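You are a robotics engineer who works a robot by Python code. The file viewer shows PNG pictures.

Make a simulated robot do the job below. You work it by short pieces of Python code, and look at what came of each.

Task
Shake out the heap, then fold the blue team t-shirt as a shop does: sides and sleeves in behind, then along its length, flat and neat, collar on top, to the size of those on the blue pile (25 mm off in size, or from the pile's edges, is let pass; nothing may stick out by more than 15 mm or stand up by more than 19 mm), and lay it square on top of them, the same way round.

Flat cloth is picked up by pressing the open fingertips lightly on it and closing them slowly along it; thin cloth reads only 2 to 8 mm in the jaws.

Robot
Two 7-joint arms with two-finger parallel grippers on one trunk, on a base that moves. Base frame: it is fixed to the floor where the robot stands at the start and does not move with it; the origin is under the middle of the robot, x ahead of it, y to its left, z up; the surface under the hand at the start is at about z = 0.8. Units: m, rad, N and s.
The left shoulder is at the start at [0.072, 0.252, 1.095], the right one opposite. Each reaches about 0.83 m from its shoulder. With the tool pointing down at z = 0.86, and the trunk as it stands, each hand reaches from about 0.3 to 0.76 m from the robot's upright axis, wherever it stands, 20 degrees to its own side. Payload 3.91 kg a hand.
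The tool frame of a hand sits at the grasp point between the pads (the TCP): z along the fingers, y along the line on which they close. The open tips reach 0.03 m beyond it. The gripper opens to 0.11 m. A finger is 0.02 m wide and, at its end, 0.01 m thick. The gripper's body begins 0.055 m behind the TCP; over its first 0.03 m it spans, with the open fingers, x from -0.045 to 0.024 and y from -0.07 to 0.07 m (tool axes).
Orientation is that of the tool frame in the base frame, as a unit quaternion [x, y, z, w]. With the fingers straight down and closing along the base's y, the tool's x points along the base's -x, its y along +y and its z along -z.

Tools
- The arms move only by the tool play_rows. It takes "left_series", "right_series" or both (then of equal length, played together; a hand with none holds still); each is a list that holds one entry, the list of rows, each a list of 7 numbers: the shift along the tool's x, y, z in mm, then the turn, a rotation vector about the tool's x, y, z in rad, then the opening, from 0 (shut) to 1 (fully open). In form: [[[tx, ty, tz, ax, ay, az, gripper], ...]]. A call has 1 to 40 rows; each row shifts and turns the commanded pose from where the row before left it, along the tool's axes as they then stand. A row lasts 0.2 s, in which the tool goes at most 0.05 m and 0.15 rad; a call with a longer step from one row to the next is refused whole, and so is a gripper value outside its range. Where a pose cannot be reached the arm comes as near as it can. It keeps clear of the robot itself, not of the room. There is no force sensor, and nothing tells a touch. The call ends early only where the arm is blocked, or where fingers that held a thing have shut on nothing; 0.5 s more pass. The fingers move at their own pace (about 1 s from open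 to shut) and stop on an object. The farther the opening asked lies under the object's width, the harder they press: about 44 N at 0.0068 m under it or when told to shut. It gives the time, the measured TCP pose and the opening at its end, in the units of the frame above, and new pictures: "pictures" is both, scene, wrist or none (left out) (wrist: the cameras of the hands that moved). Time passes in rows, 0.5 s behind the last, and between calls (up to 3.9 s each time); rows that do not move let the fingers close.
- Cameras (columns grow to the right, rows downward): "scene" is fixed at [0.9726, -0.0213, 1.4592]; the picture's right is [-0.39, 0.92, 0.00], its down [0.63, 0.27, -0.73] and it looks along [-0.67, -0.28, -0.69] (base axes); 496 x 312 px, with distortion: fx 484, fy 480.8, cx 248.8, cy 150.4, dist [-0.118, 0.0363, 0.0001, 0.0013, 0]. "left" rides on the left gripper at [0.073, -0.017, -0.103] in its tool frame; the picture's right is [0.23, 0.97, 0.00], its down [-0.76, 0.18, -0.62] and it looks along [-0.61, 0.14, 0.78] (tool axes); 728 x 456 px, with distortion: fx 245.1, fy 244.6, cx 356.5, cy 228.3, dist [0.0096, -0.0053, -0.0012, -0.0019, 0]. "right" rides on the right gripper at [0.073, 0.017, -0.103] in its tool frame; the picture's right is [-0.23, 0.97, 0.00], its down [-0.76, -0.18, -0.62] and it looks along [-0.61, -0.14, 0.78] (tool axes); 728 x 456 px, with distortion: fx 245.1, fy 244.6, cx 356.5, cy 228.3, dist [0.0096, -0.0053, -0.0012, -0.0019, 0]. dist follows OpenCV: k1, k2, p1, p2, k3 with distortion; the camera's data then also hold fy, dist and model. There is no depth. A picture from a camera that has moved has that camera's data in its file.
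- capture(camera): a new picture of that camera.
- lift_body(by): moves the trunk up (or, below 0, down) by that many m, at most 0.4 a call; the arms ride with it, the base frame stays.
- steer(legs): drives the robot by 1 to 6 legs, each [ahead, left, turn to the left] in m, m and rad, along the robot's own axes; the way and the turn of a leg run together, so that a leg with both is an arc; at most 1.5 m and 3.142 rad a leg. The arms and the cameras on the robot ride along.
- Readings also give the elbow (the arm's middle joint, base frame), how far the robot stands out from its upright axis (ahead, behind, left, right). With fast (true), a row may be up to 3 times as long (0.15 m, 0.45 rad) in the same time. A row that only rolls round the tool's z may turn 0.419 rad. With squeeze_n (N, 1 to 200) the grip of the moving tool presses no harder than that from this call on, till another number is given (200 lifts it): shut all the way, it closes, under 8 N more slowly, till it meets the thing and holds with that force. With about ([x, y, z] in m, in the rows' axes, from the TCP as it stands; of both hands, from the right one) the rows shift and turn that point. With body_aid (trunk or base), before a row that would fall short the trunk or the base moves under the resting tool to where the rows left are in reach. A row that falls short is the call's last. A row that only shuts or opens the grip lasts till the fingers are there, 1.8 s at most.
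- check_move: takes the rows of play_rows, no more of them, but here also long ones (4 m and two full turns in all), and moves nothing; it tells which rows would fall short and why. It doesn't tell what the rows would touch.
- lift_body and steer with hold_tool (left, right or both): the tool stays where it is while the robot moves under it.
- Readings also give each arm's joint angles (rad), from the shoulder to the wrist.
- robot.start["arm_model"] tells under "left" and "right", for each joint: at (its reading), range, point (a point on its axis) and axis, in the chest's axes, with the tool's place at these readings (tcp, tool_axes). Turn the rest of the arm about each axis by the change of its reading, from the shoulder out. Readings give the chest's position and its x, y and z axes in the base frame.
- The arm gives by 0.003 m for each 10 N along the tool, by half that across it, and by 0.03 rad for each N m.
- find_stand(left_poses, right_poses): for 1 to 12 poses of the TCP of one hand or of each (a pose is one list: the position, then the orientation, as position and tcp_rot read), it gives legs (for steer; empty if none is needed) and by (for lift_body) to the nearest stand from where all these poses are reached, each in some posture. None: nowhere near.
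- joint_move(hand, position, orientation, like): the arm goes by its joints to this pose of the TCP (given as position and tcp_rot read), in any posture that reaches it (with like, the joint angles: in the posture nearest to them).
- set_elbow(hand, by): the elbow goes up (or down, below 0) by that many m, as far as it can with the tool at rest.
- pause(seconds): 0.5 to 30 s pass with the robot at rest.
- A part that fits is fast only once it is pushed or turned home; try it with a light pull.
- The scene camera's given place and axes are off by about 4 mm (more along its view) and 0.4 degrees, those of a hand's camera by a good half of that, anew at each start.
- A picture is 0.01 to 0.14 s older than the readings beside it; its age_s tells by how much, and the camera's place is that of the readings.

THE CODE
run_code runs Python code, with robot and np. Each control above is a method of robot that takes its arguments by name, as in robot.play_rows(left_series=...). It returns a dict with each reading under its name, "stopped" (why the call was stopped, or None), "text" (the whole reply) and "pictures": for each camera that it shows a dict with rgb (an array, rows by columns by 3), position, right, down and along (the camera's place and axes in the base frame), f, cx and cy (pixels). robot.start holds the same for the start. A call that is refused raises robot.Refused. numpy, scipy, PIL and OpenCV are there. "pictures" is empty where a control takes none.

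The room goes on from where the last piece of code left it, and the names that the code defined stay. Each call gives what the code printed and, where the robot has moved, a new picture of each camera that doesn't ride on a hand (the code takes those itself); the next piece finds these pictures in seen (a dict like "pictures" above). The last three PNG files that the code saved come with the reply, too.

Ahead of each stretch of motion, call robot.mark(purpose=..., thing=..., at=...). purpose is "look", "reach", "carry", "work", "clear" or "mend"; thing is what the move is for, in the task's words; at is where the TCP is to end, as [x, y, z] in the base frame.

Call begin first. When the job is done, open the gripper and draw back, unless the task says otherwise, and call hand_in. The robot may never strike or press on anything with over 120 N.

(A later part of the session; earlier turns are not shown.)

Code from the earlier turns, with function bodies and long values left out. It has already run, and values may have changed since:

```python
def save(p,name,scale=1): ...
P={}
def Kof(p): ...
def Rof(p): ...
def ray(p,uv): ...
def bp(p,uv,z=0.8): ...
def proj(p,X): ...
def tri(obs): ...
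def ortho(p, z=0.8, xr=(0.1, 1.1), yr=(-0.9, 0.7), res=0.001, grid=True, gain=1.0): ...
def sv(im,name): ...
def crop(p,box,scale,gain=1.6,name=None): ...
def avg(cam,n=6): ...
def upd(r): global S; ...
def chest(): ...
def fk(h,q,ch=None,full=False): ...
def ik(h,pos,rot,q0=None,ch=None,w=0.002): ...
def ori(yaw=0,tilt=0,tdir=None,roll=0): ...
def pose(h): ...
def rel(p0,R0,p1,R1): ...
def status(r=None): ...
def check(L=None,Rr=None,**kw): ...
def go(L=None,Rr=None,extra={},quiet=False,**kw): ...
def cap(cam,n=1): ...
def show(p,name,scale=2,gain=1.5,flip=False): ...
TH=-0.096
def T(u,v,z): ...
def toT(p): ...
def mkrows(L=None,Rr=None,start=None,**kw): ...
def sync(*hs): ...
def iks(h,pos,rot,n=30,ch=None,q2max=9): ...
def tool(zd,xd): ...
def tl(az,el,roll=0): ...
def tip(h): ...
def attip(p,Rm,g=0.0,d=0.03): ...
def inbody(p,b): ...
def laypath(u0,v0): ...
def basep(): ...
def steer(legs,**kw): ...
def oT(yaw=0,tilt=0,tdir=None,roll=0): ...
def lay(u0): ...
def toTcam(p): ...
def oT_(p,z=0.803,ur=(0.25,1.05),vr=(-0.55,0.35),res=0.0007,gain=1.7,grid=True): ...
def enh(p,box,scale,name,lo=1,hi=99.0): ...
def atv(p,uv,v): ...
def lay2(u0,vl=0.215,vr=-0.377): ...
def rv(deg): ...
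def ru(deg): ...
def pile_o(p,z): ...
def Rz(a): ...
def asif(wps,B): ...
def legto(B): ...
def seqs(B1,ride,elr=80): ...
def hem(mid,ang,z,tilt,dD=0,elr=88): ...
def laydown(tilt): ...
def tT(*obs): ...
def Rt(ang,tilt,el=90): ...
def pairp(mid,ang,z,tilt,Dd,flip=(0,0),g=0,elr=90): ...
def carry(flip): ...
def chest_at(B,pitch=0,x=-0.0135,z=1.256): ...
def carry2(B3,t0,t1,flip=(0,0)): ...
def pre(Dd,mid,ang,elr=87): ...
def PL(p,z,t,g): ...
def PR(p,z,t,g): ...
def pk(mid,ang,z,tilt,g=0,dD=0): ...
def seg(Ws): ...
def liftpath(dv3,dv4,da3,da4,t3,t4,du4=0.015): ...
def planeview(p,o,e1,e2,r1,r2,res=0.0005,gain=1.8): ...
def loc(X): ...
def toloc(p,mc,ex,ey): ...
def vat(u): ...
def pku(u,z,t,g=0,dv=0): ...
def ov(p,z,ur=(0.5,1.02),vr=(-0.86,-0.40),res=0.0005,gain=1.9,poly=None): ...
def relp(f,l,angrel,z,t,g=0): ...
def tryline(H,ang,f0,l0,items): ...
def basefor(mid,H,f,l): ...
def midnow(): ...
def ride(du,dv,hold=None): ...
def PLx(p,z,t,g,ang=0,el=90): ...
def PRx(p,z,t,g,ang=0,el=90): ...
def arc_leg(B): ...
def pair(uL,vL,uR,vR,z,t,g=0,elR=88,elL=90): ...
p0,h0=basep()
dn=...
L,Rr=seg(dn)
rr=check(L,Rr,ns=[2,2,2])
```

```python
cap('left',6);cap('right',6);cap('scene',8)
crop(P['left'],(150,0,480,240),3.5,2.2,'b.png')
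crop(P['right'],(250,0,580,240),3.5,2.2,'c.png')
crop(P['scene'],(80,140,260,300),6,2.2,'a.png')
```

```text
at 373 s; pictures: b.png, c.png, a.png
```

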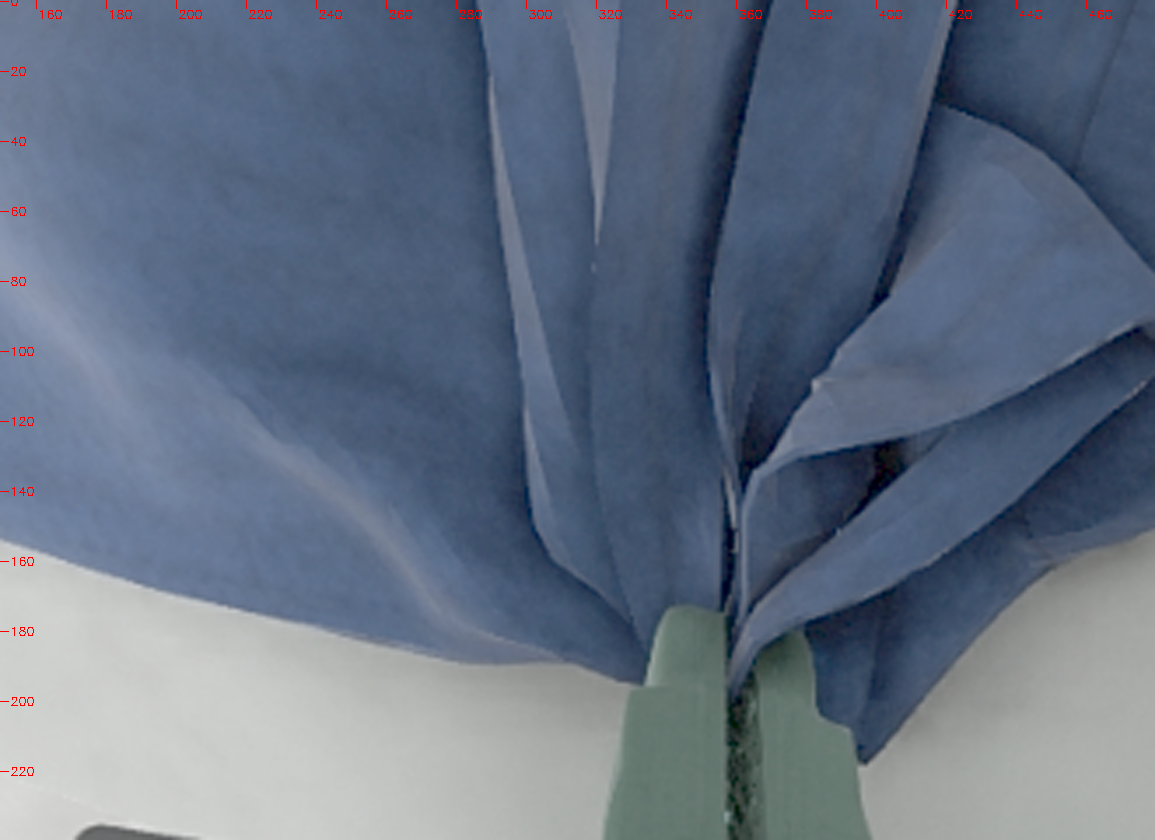

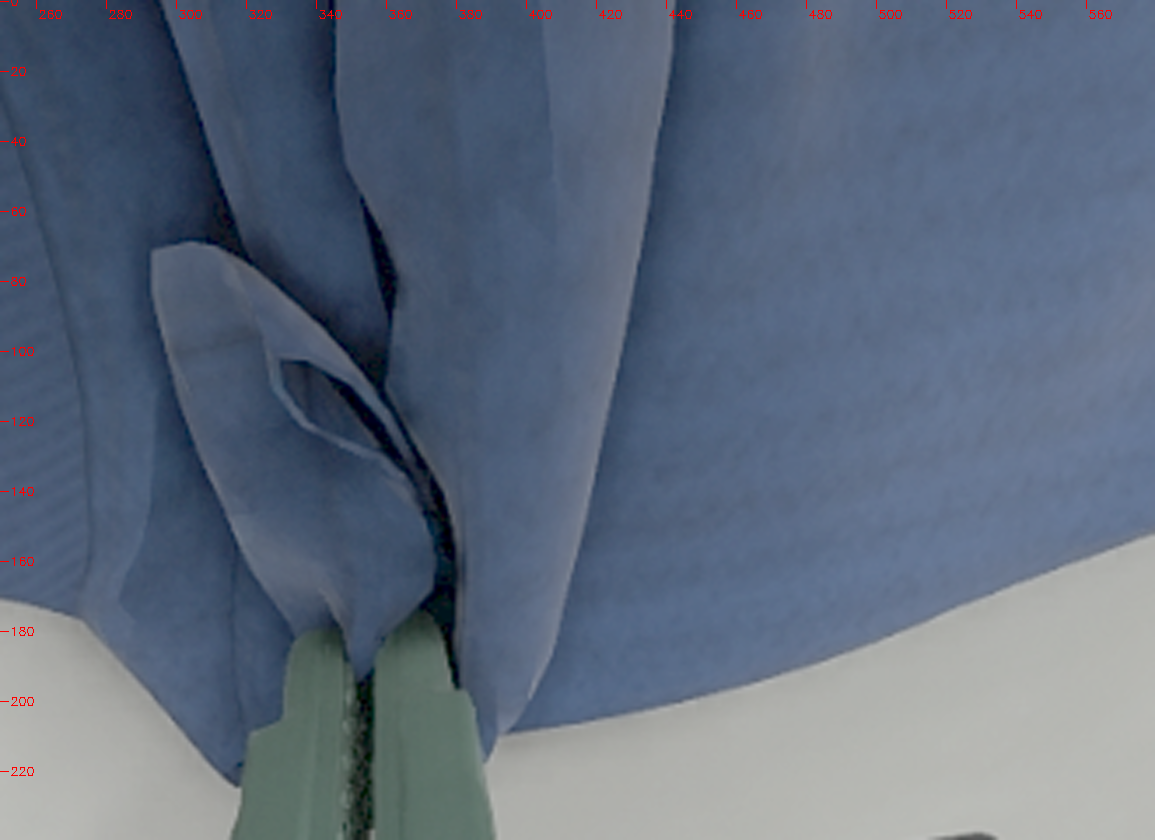

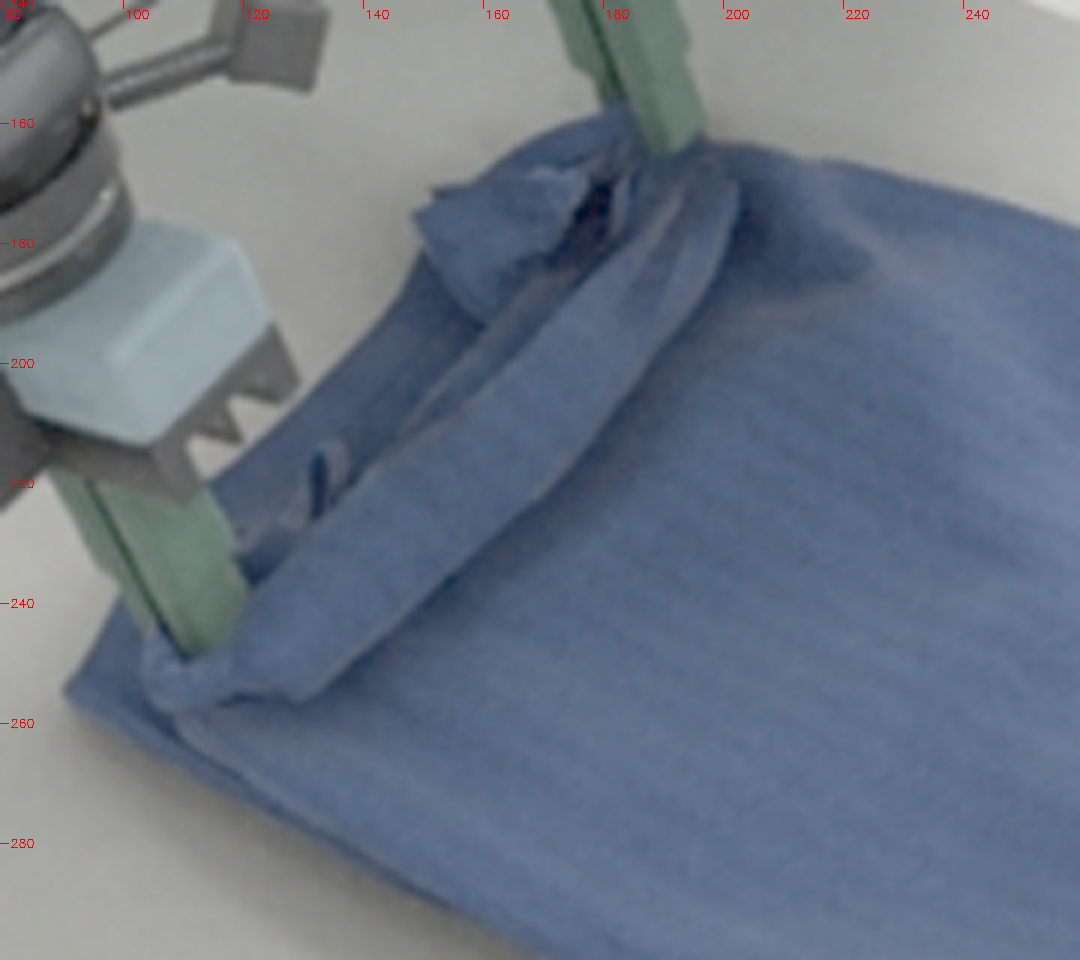

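```python
w=[pair(0.458,-0.334,0.675,-0.335,0.855,22),pair(0.458,-0.336,0.675,-0.337,0.885,30)]
w2=[pair(0.458,-0.345,0.675,-0.347,0.852,32),pair(0.458,-0.347,0.675,-0.349,0.827,30),pair(0.458,-0.385,0.675,-0.387,0.830,25,0.3)]
L,Rr=seg(w+w2); rr=check(L,Rr,ns=[2,2,2,2,3])
if 'short' not in rr['text']:
    L,Rr=seg(w); r=go(L,Rr,ns=[2,2])
    cap('left',4);cap('right',4);cap('scene',6)
    crop(P['left'],(150,0,480,240),3.5,2.2,'b.png')
    crop(P['right'],(250,0,580,240),3.5,2.2,'c.png')
    crop(P['scene'],(60,110,340,312),4,2.2,'a.png')
```

```text
11 rows: left hand would fall short: row 3, 4, 5, 6, 10, 11 (row 3: the arm would meet the robot's body; short by 0.014 m and 0.07 rad; no clear posture reaches the last pose from here; it does with the base -0.071 m ahead and -0.071 to the left; it does with the tool turned by [-0.401, -0.297, -0.157] rad about the base axes; with body_aid the robot looks for a place from which the rows are in reach)
at 373 s; pictures: scene
```

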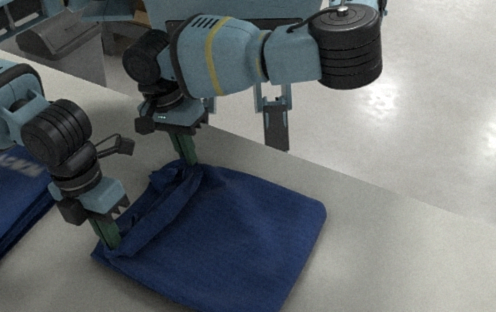

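```python
for t1,elL in [(22,90),(20,90),(25,96),(28,100)]:
    w=[pair(0.458,-0.334,0.675,-0.335,0.855,(15+t1)/2,elL=(90+elL)/2),pair(0.458,-0.336,0.675,-0.337,0.885,t1,elL=elL)]
    w2=[pair(0.458,-0.345,0.675,-0.347,0.852,t1,elL=elL),pair(0.458,-0.347,0.675,-0.349,0.827,t1,elL=elL),pair(0.458,-0.385,0.675,-0.387,0.830,12,0.3)]
    L,Rr=seg(w+w2); print(t1,elL); rr=check(L,Rr,ns=[2,2,2,2,3])
```

```text
22 90
11 rows: left hand would fall short: row 4, 5, 6 (row 4: the arm would meet the robot's body; short by 0.007 m and 0.017 rad; the last pose is in reach with the trunk moved by 0.05 m; with body_aid the robot looks for a place from which the rows are in reach)
20 90
11 rows: left hand would fall short: row 10, 11 (row 10: the arm would meet the robot's body; short by 0.01 m and 0.035 rad; the last pose is in reach with the trunk moved by 0.05 m; with body_aid the robot looks for a place from which the rows are in reach)
25 96
11 rows: left hand would fall short: row 3, 4 (row 3: the arm would meet the robot's body; short by 0.015 m and 0.052 rad; the last pose is in reach with the trunk moved by 0.05 m; with body_aid the robot looks for a place from which the rows are in reach)
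28 100
11 rows: left hand would fall short: row 3, 4, 5, 6, 7, 8 (row 3: the arm would meet the robot's body; short by 0.014 m and 0.07 rad; the last pose is in reach with the trunk moved by 0.05 m; with body_aid the robot looks for a place from which the rows are in reach)
at 373 s; pictures: scene
```

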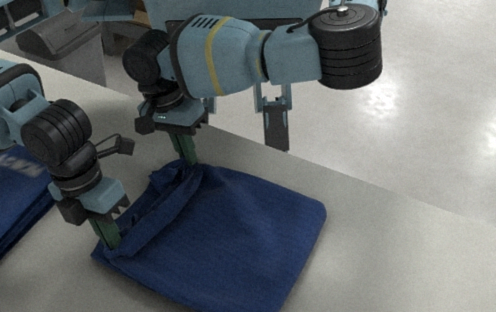

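```python
w=[pair(0.458,-0.334,0.675,-0.335,0.855,22),pair(0.458,-0.336,0.675,-0.337,0.885,30)]
w2=[pair(0.458,-0.345,0.675,-0.347,0.852,32),pair(0.458,-0.347,0.675,-0.349,0.827,30),pair(0.458,-0.385,0.675,-0.387,0.830,25,0.3),
    pair(0.458,-0.37,0.674,-0.37,0.92,10,0.38),pair(0.458,-0.35,0.674,-0.353,0.806,10,0.38),pair(0.458,-0.33,0.674,-0.333,0.806,17,0),
        pair(0.458,-0.31,0.674,-0.313,0.90,17,0),pair(0.50,-0.22,0.716,-0.223,1.03,17,0)]
for B in [(0.11,-0.49,30.2),(0.10,-0.50,30.2)]:
    L,Rr=seg(w+w2); print(B); rr=check(asif(L,B),asif(Rr,B),ns=[3,2,2,2,3,2,3,1,2,3])
```

```text
(0.11, -0.49, 30.2)
26 rows: every row is in reach
(0.1, -0.5, 30.2)
26 rows: every row is in reach
at 373 s; pictures: scene
```

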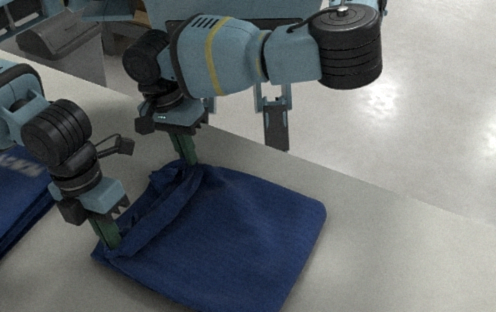

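```python
r=ride(-0.03,-0.078,hold='both')
print(toT(tip('left')),toT(tip('right')))
L,Rr=seg(w+w2[:3]); rr=check(L,Rr,ns=[2,2,2,2,3])
if 'short' not in rr['text']:
    L,Rr=seg(w); r=go(L,Rr,ns=[2,2])
    cap('left',4);cap('right',4);cap('scene',6)
    crop(P['left'],(150,0,480,240),3.5,2.2,'b.png')
    crop(P['right'],(250,0,580,240),3.5,2.2,'c.png')
    crop(P['scene'],(60,110,340,312),4,2.2,'a.png')
```

```text
left [0.4234, -0.3763, 0.8574] w 0.0034 q [2.17, -0.03, -1.8, 1.78, -1.62, 1.58, 1.27] elb [0.3266, -0.14, 1.115]  err mm [0. 0. 0.] rot 0.000
right [0.6372, -0.4003, 0.8574] w 0.0035 q [2.0, 0.65, -1.6, 1.64, -1.68, 1.23, -1.61] elb [0.552, -0.7461, 1.0681]  err mm [0. 0. 0.] rot 0.000
t 375.0 chest [0.1007, -0.4809, 1.106] base [0.0501, -0.5032, 0.437]
base in table frame [ 0.098 -0.496  0.   ] 0.533 stands out [0.61, 0.3, 0.31, 0.5]
[ 0.45751376 -0.3261819   0.82843213] [ 0.67366398 -0.32970996  0.82841517]
11 rows: every row is in reach
4 rows
left [0.4218, -0.3933, 0.9115] w 0.0035 q [2.3, -0.2, -1.79, 1.69, -1.52, 1.8, 1.31] elb [0.3359, -0.2, 1.155]  err mm [-0.4 -0.   0.5] rot 0.005
right [0.6366, -0.4152, 0.9115] w 0.0035 q [1.98, 0.84, -1.48, 1.81, -1.64, 1.07, -1.63] elb [0.5391, -0.8069, 1.0711]  err mm [-0.5 -0.2  0.5] rot 0.003
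t 376.3 chest [0.1003, -0.481, 1.106] base [0.05, -0.5033, 0.437]
at 377 s; pictures: scene, b.png, c.png, a.png
```

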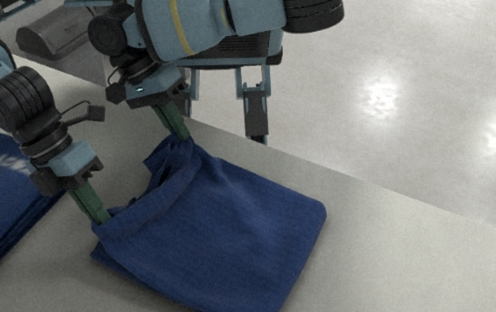

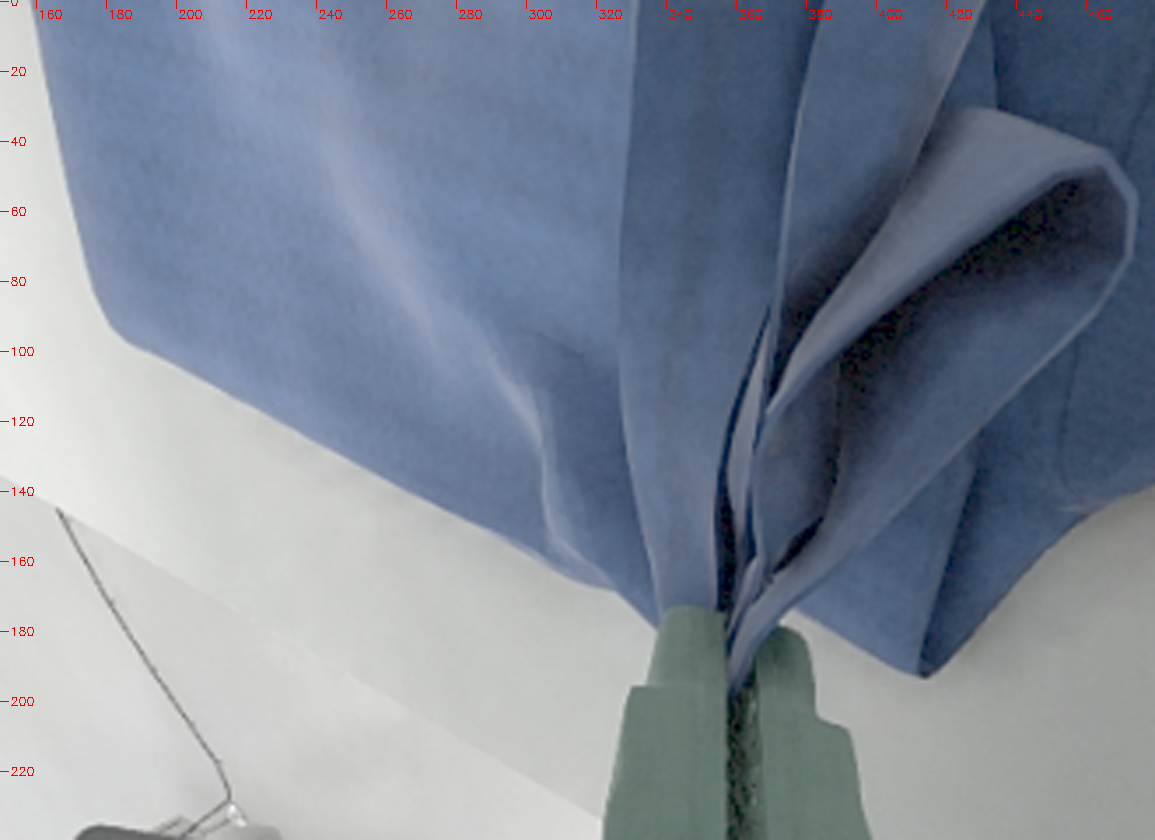

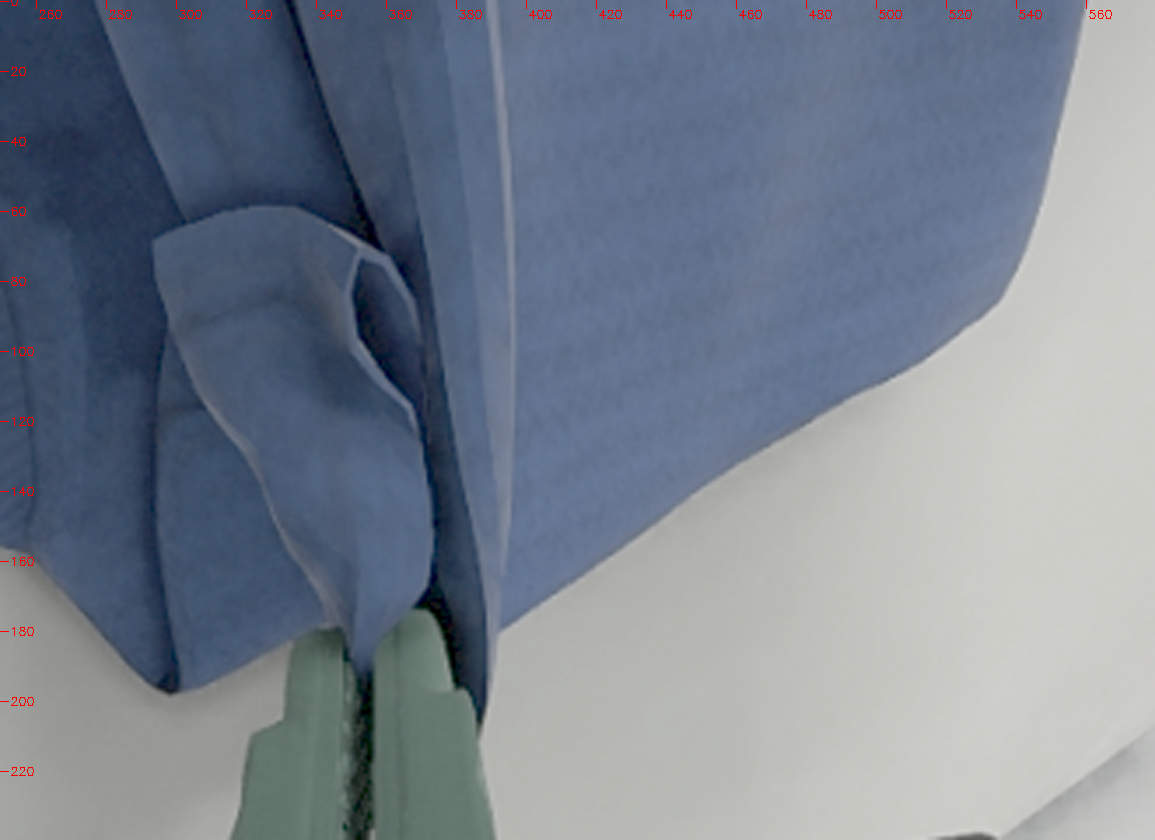

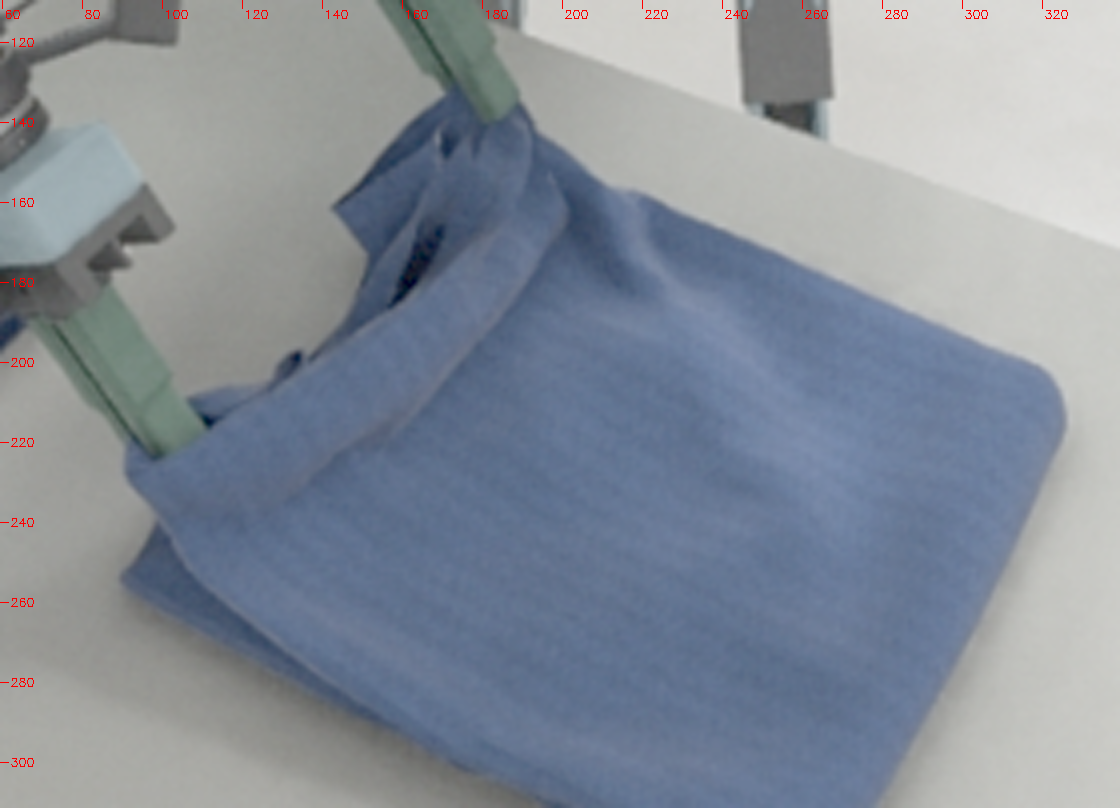

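```python
w=[pair(0.449,-0.340,0.696,-0.341,0.90,30)]
L,Rr=seg(w); rr=check(L,Rr,ns=[3])
if 'short' not in rr['text']:
    r=go(L,Rr,ns=[3])
    cap('left',4);cap('right',4);cap('scene',6)
    crop(P['left'],(150,0,480,240),3.5,2.2,'b.png')
    crop(P['right'],(250,0,580,240),3.5,2.2,'c.png')
    crop(P['scene'],(60,110,340,312),4,2.2,'a.png')
```

```text
3 rows: every row is in reach
3 rows
left [0.4129, -0.3962, 0.9258] w 0.0035 q [2.32, -0.2, -1.76, 1.72, -1.5, 1.82, 1.34] elb [0.3339, -0.1988, 1.1631]  err mm [-0.   0.2 -0.2] rot 0.003
right [0.657, -0.4209, 0.9253] w 0.0035 q [2.0, 0.84, -1.46, 1.74, -1.59, 1.1, -1.71] elb [0.539, -0.8051, 1.076]  err mm [-0.6  0.1 -0.7] rot 0.003
t 377.7 chest [0.1003, -0.4809, 1.1061] base [0.05, -0.5033, 0.437]
at 378 s; pictures: scene, b.png, c.png, a.png
```

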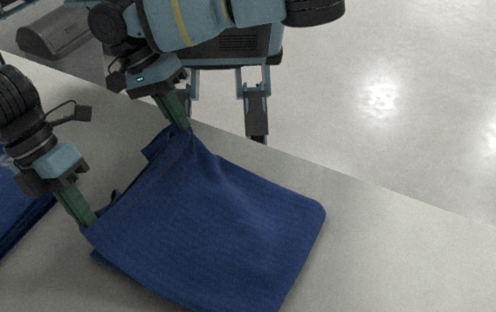

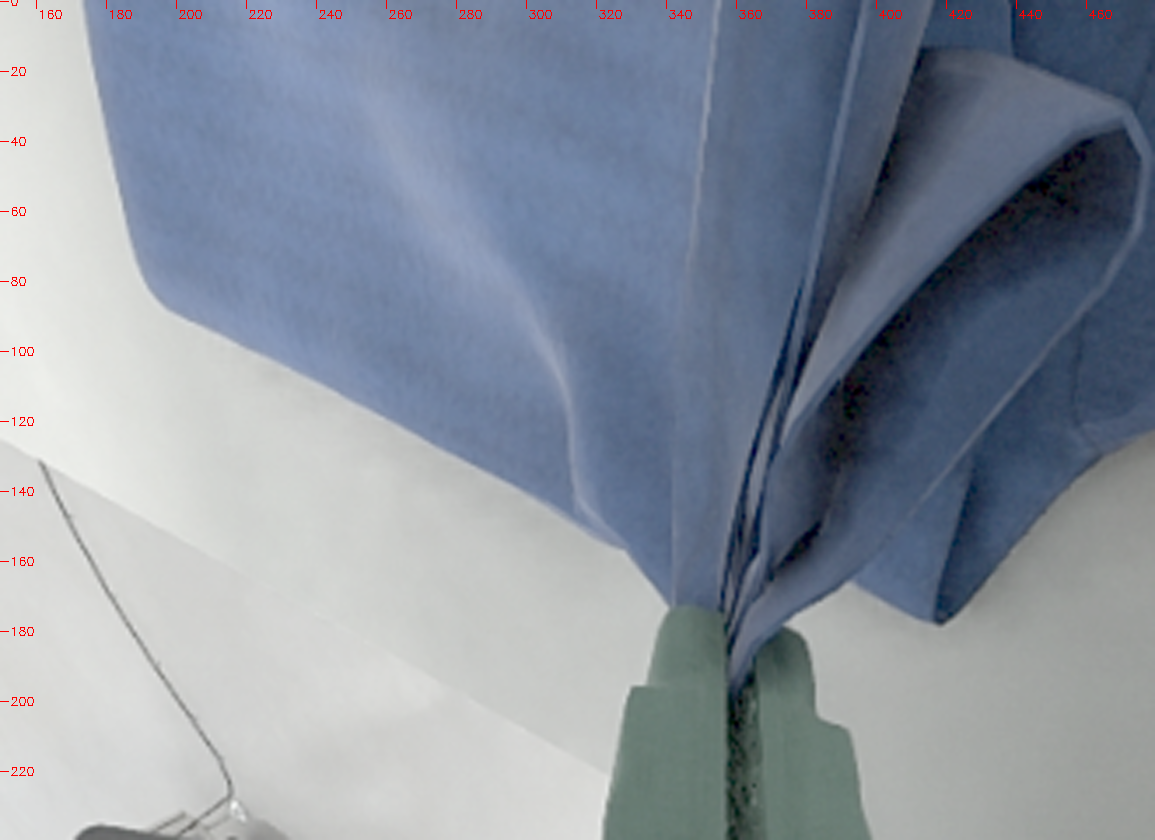

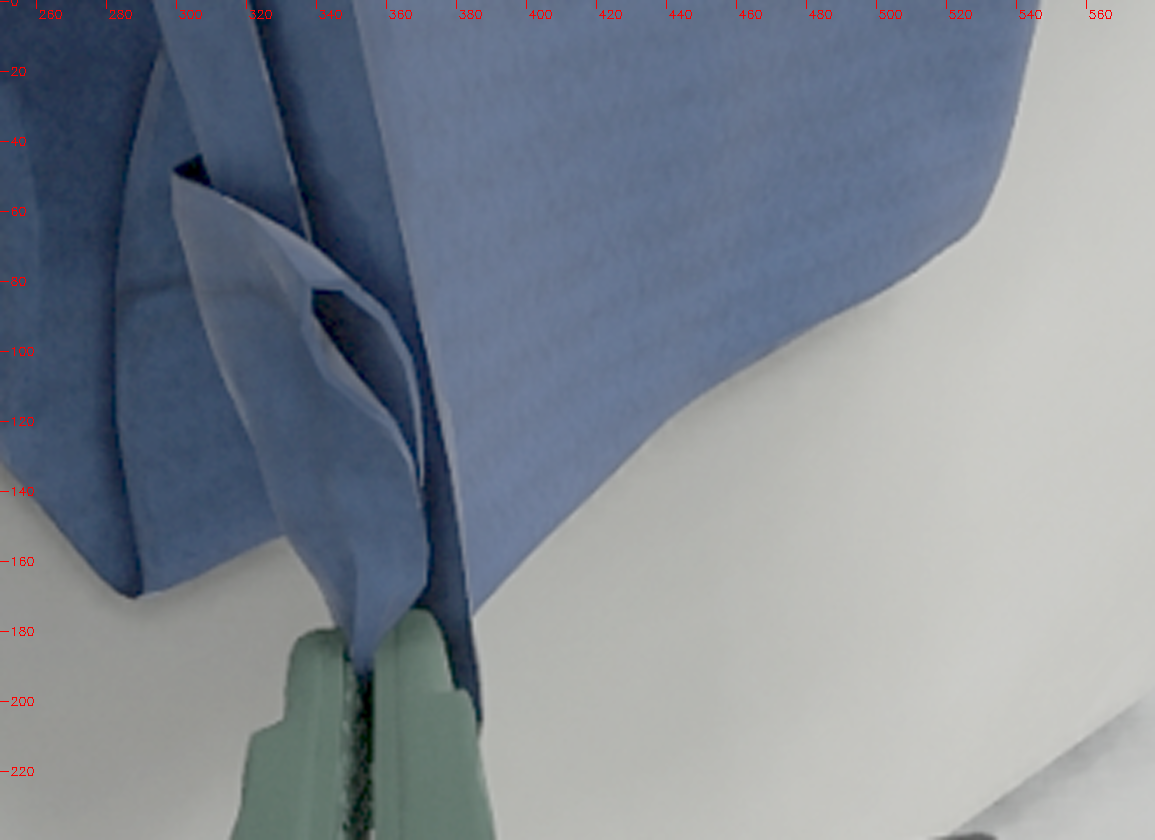

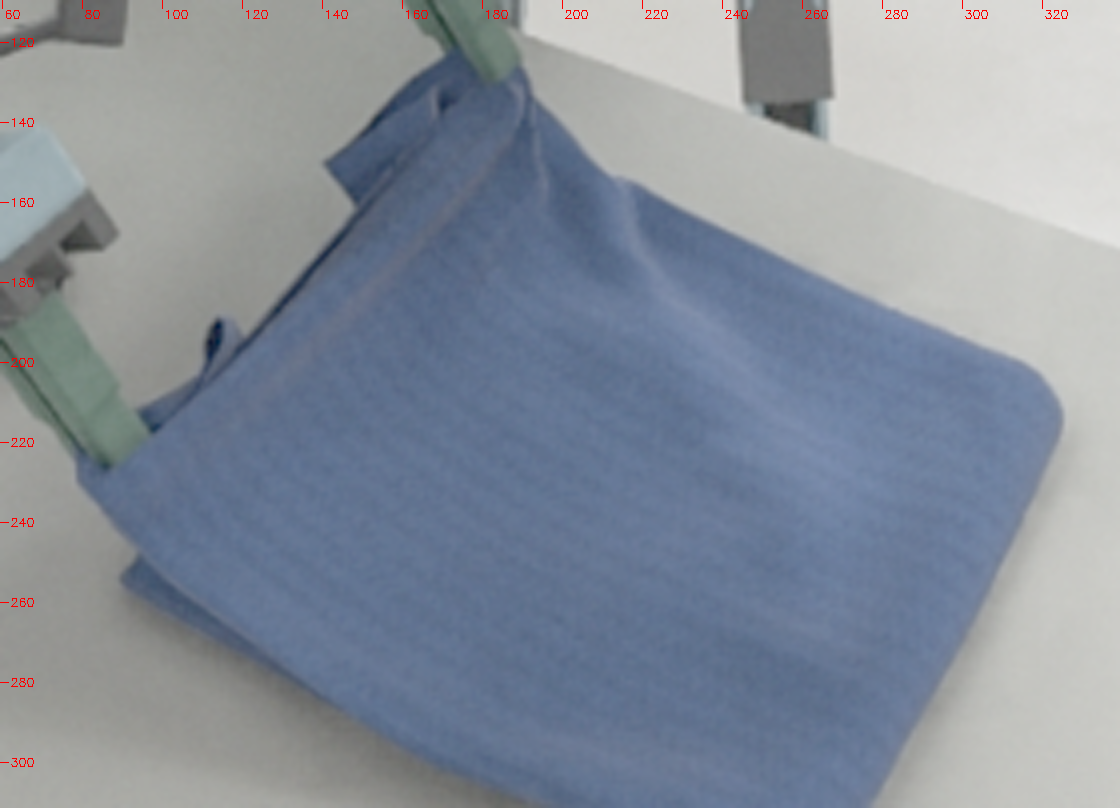

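```python
w=[pair(0.450,-0.345,0.695,-0.350,0.86,32),pair(0.455,-0.346,0.686,-0.356,0.829,30)]
L,Rr=seg(w); rr=check(L,Rr,ns=[2,3])
if 'short' not in rr['text']:
    r=go(L,Rr,ns=[2,3])
    cap('left',4);cap('right',4);cap('scene',6)
    a=oT_(P['left'],0.815,(0.38,0.76),(-0.45,0.0),0.0005,2.0); b_=oT_(P['right'],0.815,(0.38,0.76),(-0.45,0.0),0.0005,2.0)
    m=np.where((a.sum(2,keepdims=True)>250),a,b_); m[:380]=b_[:380]
    sv(m,'b.png')
    sv(oT_(P['scene'],0.815,(0.38,0.76),(-0.45,0.0),0.0005,2.0),'c.png')
    crop(P['scene'],(60,110,340,312),4,2.2,'a.png')
```

```text
5 rows: every row is in reach
5 rows
left [0.4176, -0.403, 0.8545] w 0.0035 q [2.16, -0.24, -1.85, 1.66, -1.64, 1.78, 1.35] elb [0.342, -0.209, 1.1081]  err mm [-0.7 -0.  -0.5] rot 0.005
right [0.6459, -0.4353, 0.8548] w 0.0035 q [1.88, 0.88, -1.52, 1.78, -1.69, 0.96, -1.7] elb [0.531, -0.8212, 1.048]  err mm [-0.3 -0.4 -0.2] rot 0.005
t 379.6 chest [0.1004, -0.4811, 1.1058] base [0.0501, -0.5033, 0.437]
at 380 s; pictures: scene, b.png, c.png, a.png
```

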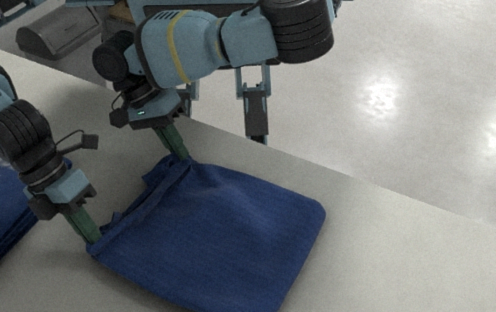

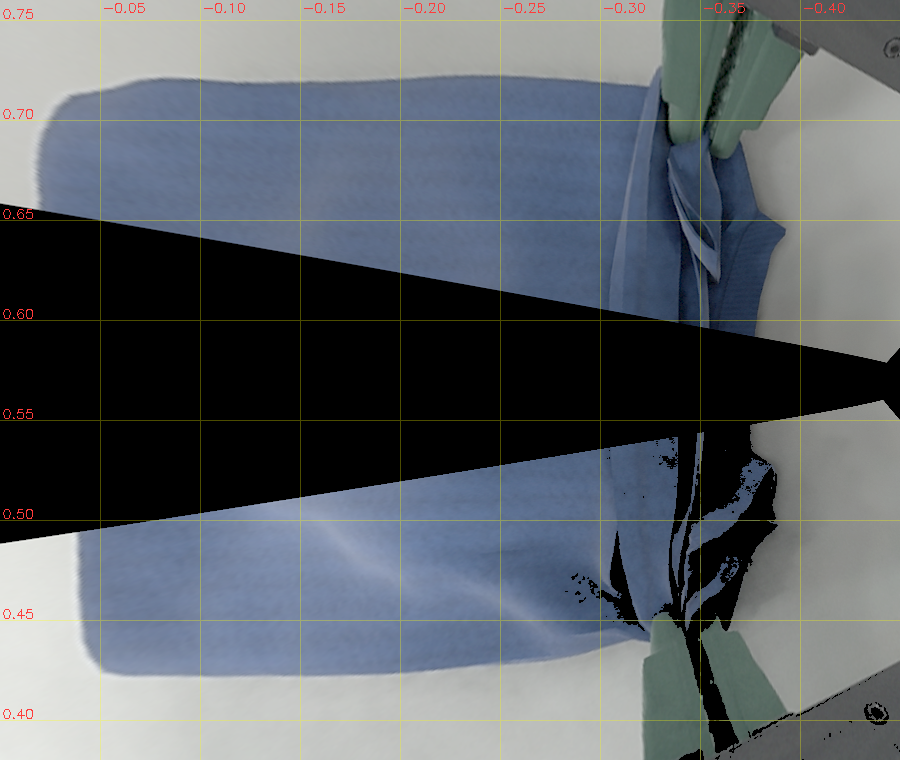

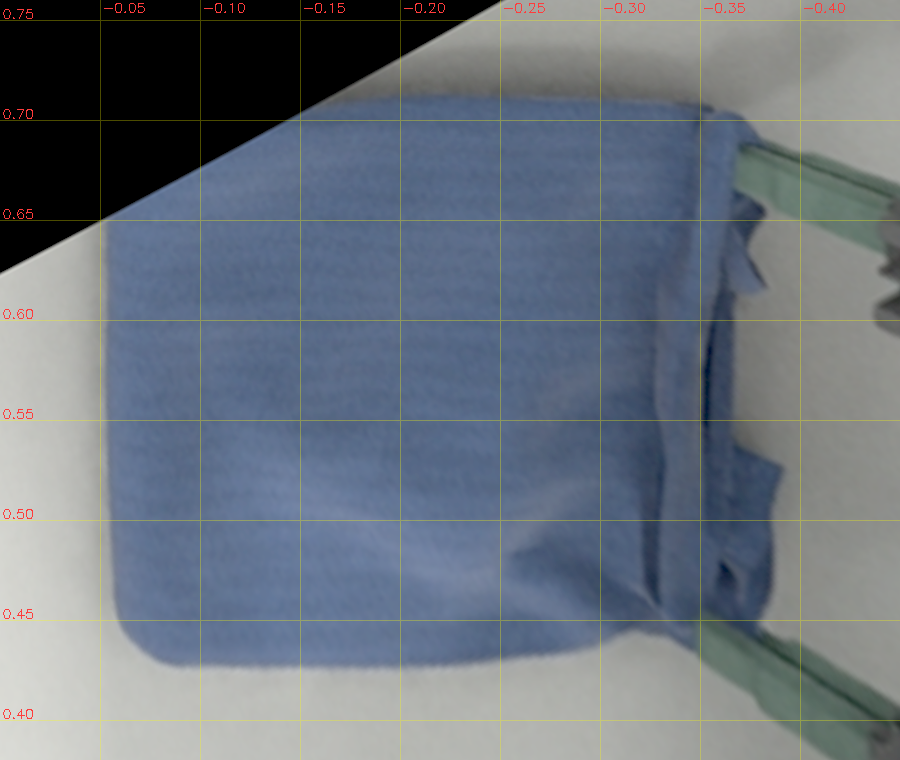

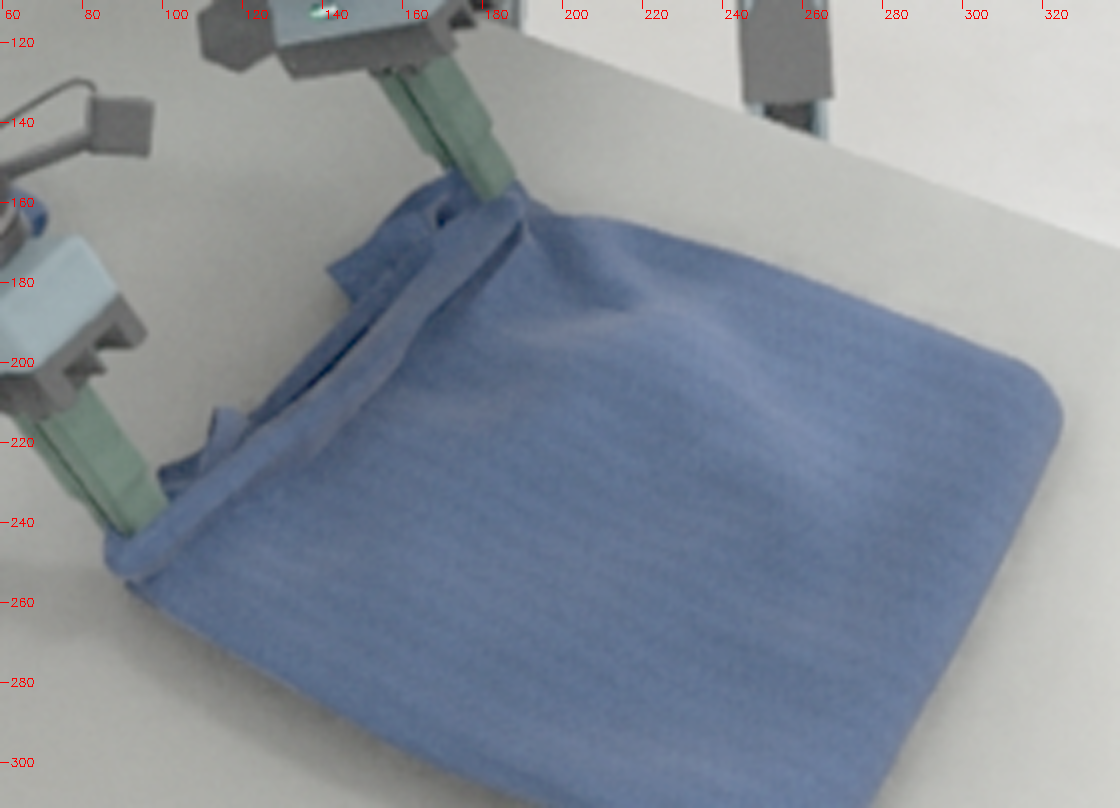

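```python
w=[pair(0.455,-0.354,0.686,-0.364,0.826,22,0.16),pair(0.455,-0.388,0.686,-0.396,0.824,14,0.2),pair(0.456,-0.385,0.680,-0.39,0.87,10,0.3),pair(0.457,-0.355,0.675,-0.357,0.95,8,0.38)]
L,Rr=seg(w); rr=check(L,Rr,ns=[2,3,2,2])
robot.mark(purpose="clear",thing="hem of the blue t-shirt",at=[float(x) for x in w[-1][1][0]])
def both(z,ur=(0.38,0.76),vr=(-0.45,0.0),res=0.0005,gain=2.0,split=0.57):
    a=oT_(P['left'],z,ur,vr,res,gain); b_=oT_(P['right'],z,ur,vr,res,gain)
    k=int((ur[1]-split)/res); m=a.copy(); m[:k]=b_[:k]
    return m
if 'short' not in rr['text']:
    r=go(L,Rr,ns=[2,3,2,2])
    cap('left',4);cap('right',4);cap('scene',6)
    sv(both(0.813),'b.png')
    sv(oT_(P['scene'],0.813,(0.38,0.76),(-0.45,0.0),0.0005,2.0),'c.png')
    crop(P['scene'],(60,110,340,312),4,2.2,'a.png')
```

```text
9 rows: every row is in reach
9 rows
left [0.4199, -0.4009, 0.9797] w 0.0415 q [2.25, -0.0, -1.49, 1.77, -1.44, 1.75, 1.24] elb [0.321, -0.135, 1.149]  err mm [-0.6  0.4 -0. ] rot 0.004
right [0.636, -0.4234, 0.9801] w 0.0415 q [2.2, 0.65, -1.51, 1.63, -1.51, 1.56, -1.62] elb [0.552, -0.7451, 1.128]  err mm [-0.2  0.7  0.4] rot 0.007
t 382.0 chest [0.1004, -0.4809, 1.1055] base [0.05, -0.5033, 0.437]
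at 382 s; pictures: scene, b.png, c.png, a.png
```

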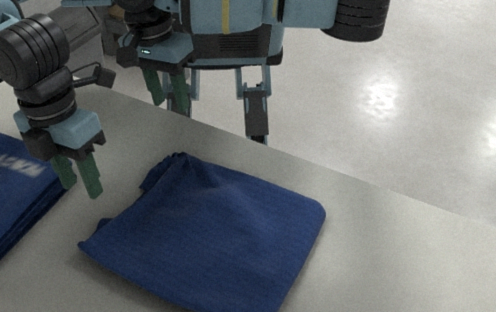

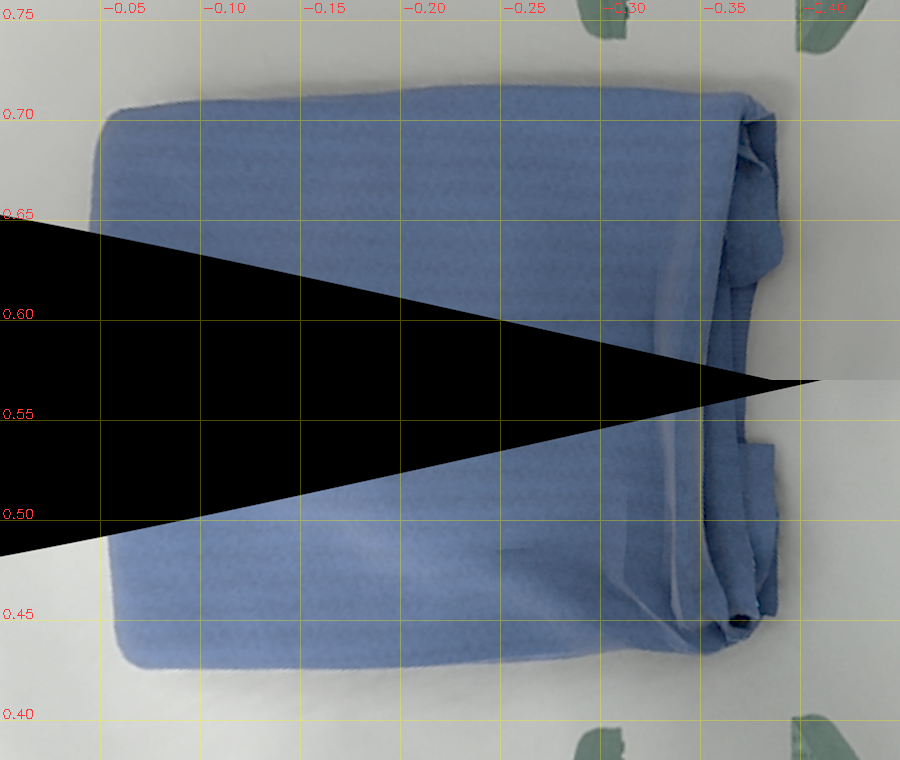

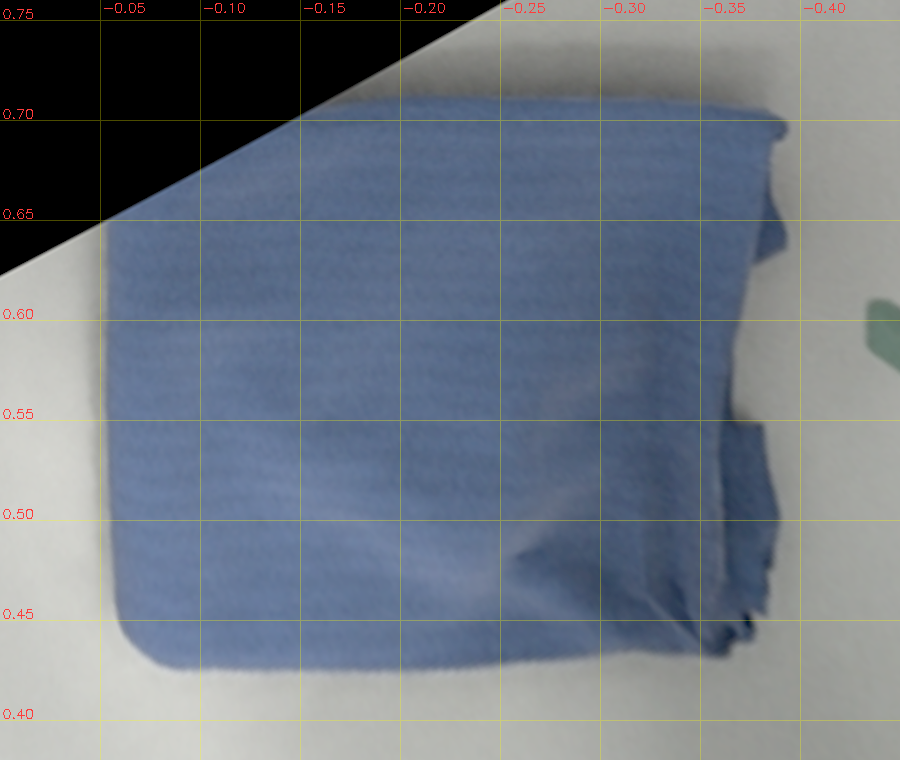

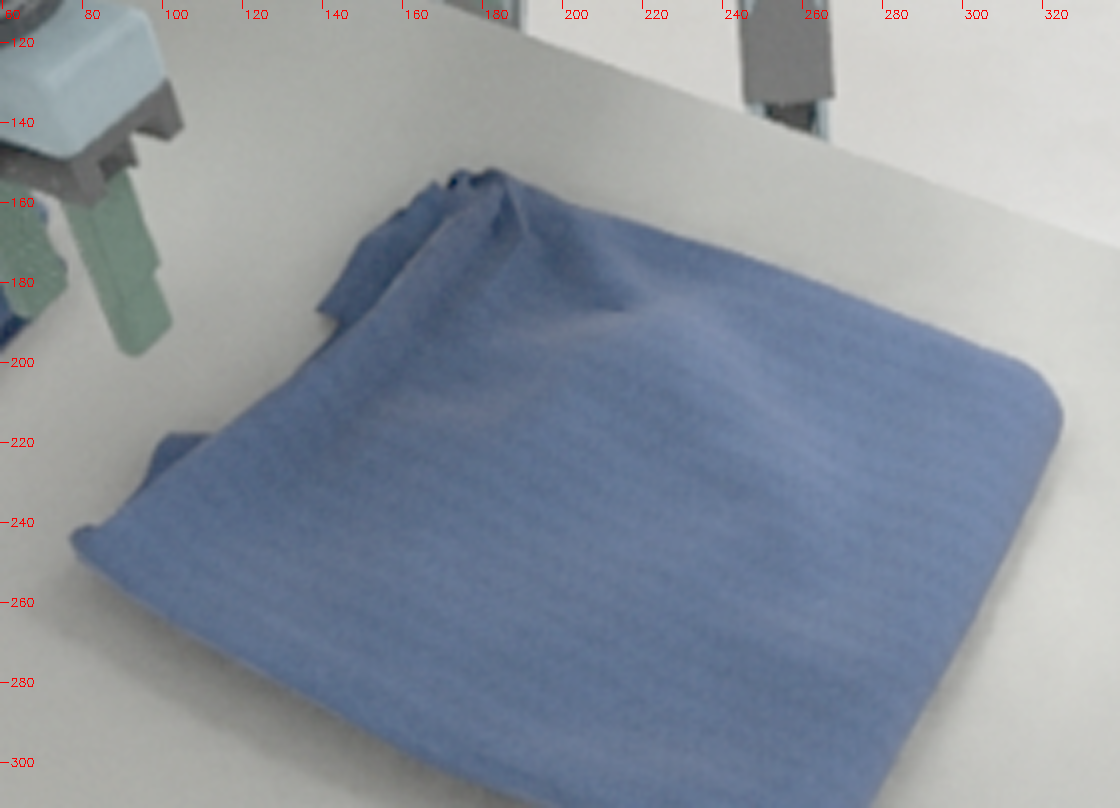

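```python
p0,h0=basep(); b=toT(p0)[:2]; hd=np.degrees(h0-TH); print(b,hd)
Dd=0.217
def PK(u,v,ang,z,t,g=0): return pk((u,v),ang,z,t,g)
pin=[pair(0.459,-0.360,0.676,-0.360,0.84,7,0.62),pair(0.459,-0.360,0.676,-0.360,0.806,7,0.62),pair(0.459,-0.329,0.676,-0.329,0.806,17,0)]
lift=[PK(0.5675,-0.32,0,0.87,20),PK(0.572,-0.28,0,0.97,22),PK(0.585,-0.22,-3,1.06,25),PK(0.60,-0.19,-12,1.12,28)]
yaw=[relp(0.56,0.0,-65,1.13,30),relp(0.50,0.0,-90,1.13,30)]
L,Rr=seg(pin+lift+yaw); rr=check(L,Rr,ns=[3,1,2,2,3,3,3,4,4])
for f in [0.47,0.44,0.41]:
    for t in [15,30]:
        W=pin[:1]+lift+yaw+[relp(f,0,-90,1.12,t),relp(f,0,-90,1.085,t)]
        L,Rr=seg(W); print(f,t,end=' '); rr=check(L,Rr,ns=[3,2,3,3,3,4,4,2,1])
```

```text
[ 0.0980124  -0.49618994] 30.538650480472878
25 rows: every row is in reach
0.47 15 26 rows: every row is in reach
0.47 30 25 rows: every row is in reach
0.44 15 26 rows: every row is in reach
0.44 30 25 rows: every row is in reach
0.41 15 26 rows: every row is in reach
0.41 30 26 rows: left hand would fall short: row 26 (row 26: the arm would meet the robot's body; short by 0.035 m and 0.0 rad; another posture of the arm reaches the last pose; with body_aid the robot looks for a place from which the rows are in reach)
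at 382 s; pictures: scene
```

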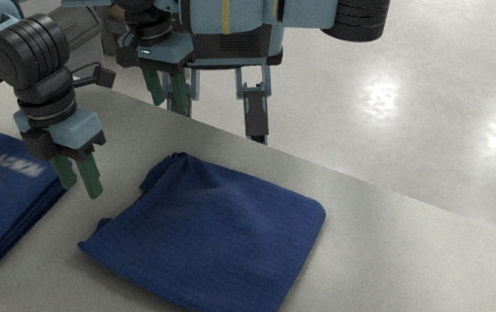

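```python
for f0,tt in [(0.44,-10),(0.42,-15),(0.42,-22)]:
    W=lift[2:]+yaw+[relp(f0,0,-90,1.12,15),relp(f0,0,-90,1.085,15),relp(f0+0.08,0,-90,1.03,8),relp(f0+0.15,0,-90,0.95,0),relp(f0+0.195,0,-90,0.88,tt*0.7),relp(f0+0.208,0,-90,0.85,tt),relp(f0+0.27,0,-90,0.85,0,0.2),relp(f0+0.26,0,-90,0.92,10,0.3)]
    L,Rr=seg(W); print(f0,tt,end=' '); rr=check(L,Rr,ns=[4,3,4,4,2,1,2,2,2,1,2,2])
crop(P['left'],(230,0,500,200),4,2.2,'b.png')
crop(P['right'],(230,0,500,200),4,2.2,'c.png')
sv(both(0.810,(0.40,0.74),(-0.43,-0.26),0.0003,2.2),'a.png')
```

```text
0.44 -10 32 rows: left hand would fall short: row 30 (row 30: the arm is stretched; short by 0.022 m and 0.07 rad; another posture of the arm reaches the last pose; with body_aid the robot looks for a place from which the rows are in reach)
right hand would fall short: row 30 (row 30: the arm is stretched; short by 0.028 m and 0.07 rad; another posture of the arm reaches the last pose; with body_aid the robot looks for a place from which the rows are in reach)
0.42 -15 33 rows: every row is in reach
0.42 -22 34 rows: left hand would fall short: row 29 (row 29: the arm is stretched; short by 0.011 m and 0.035 rad; another posture of the arm reaches the last pose; with body_aid the robot looks for a place from which the rows are in reach)
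right hand would fall short: row 29 (row 29: the arm is stretched; short by 0.012 m and 0.035 rad; another posture of the arm reaches the last pose; with body_aid the robot looks for a place from which the rows are in reach)
at 382 s; pictures: scene, b.png, c.png, a.png
```

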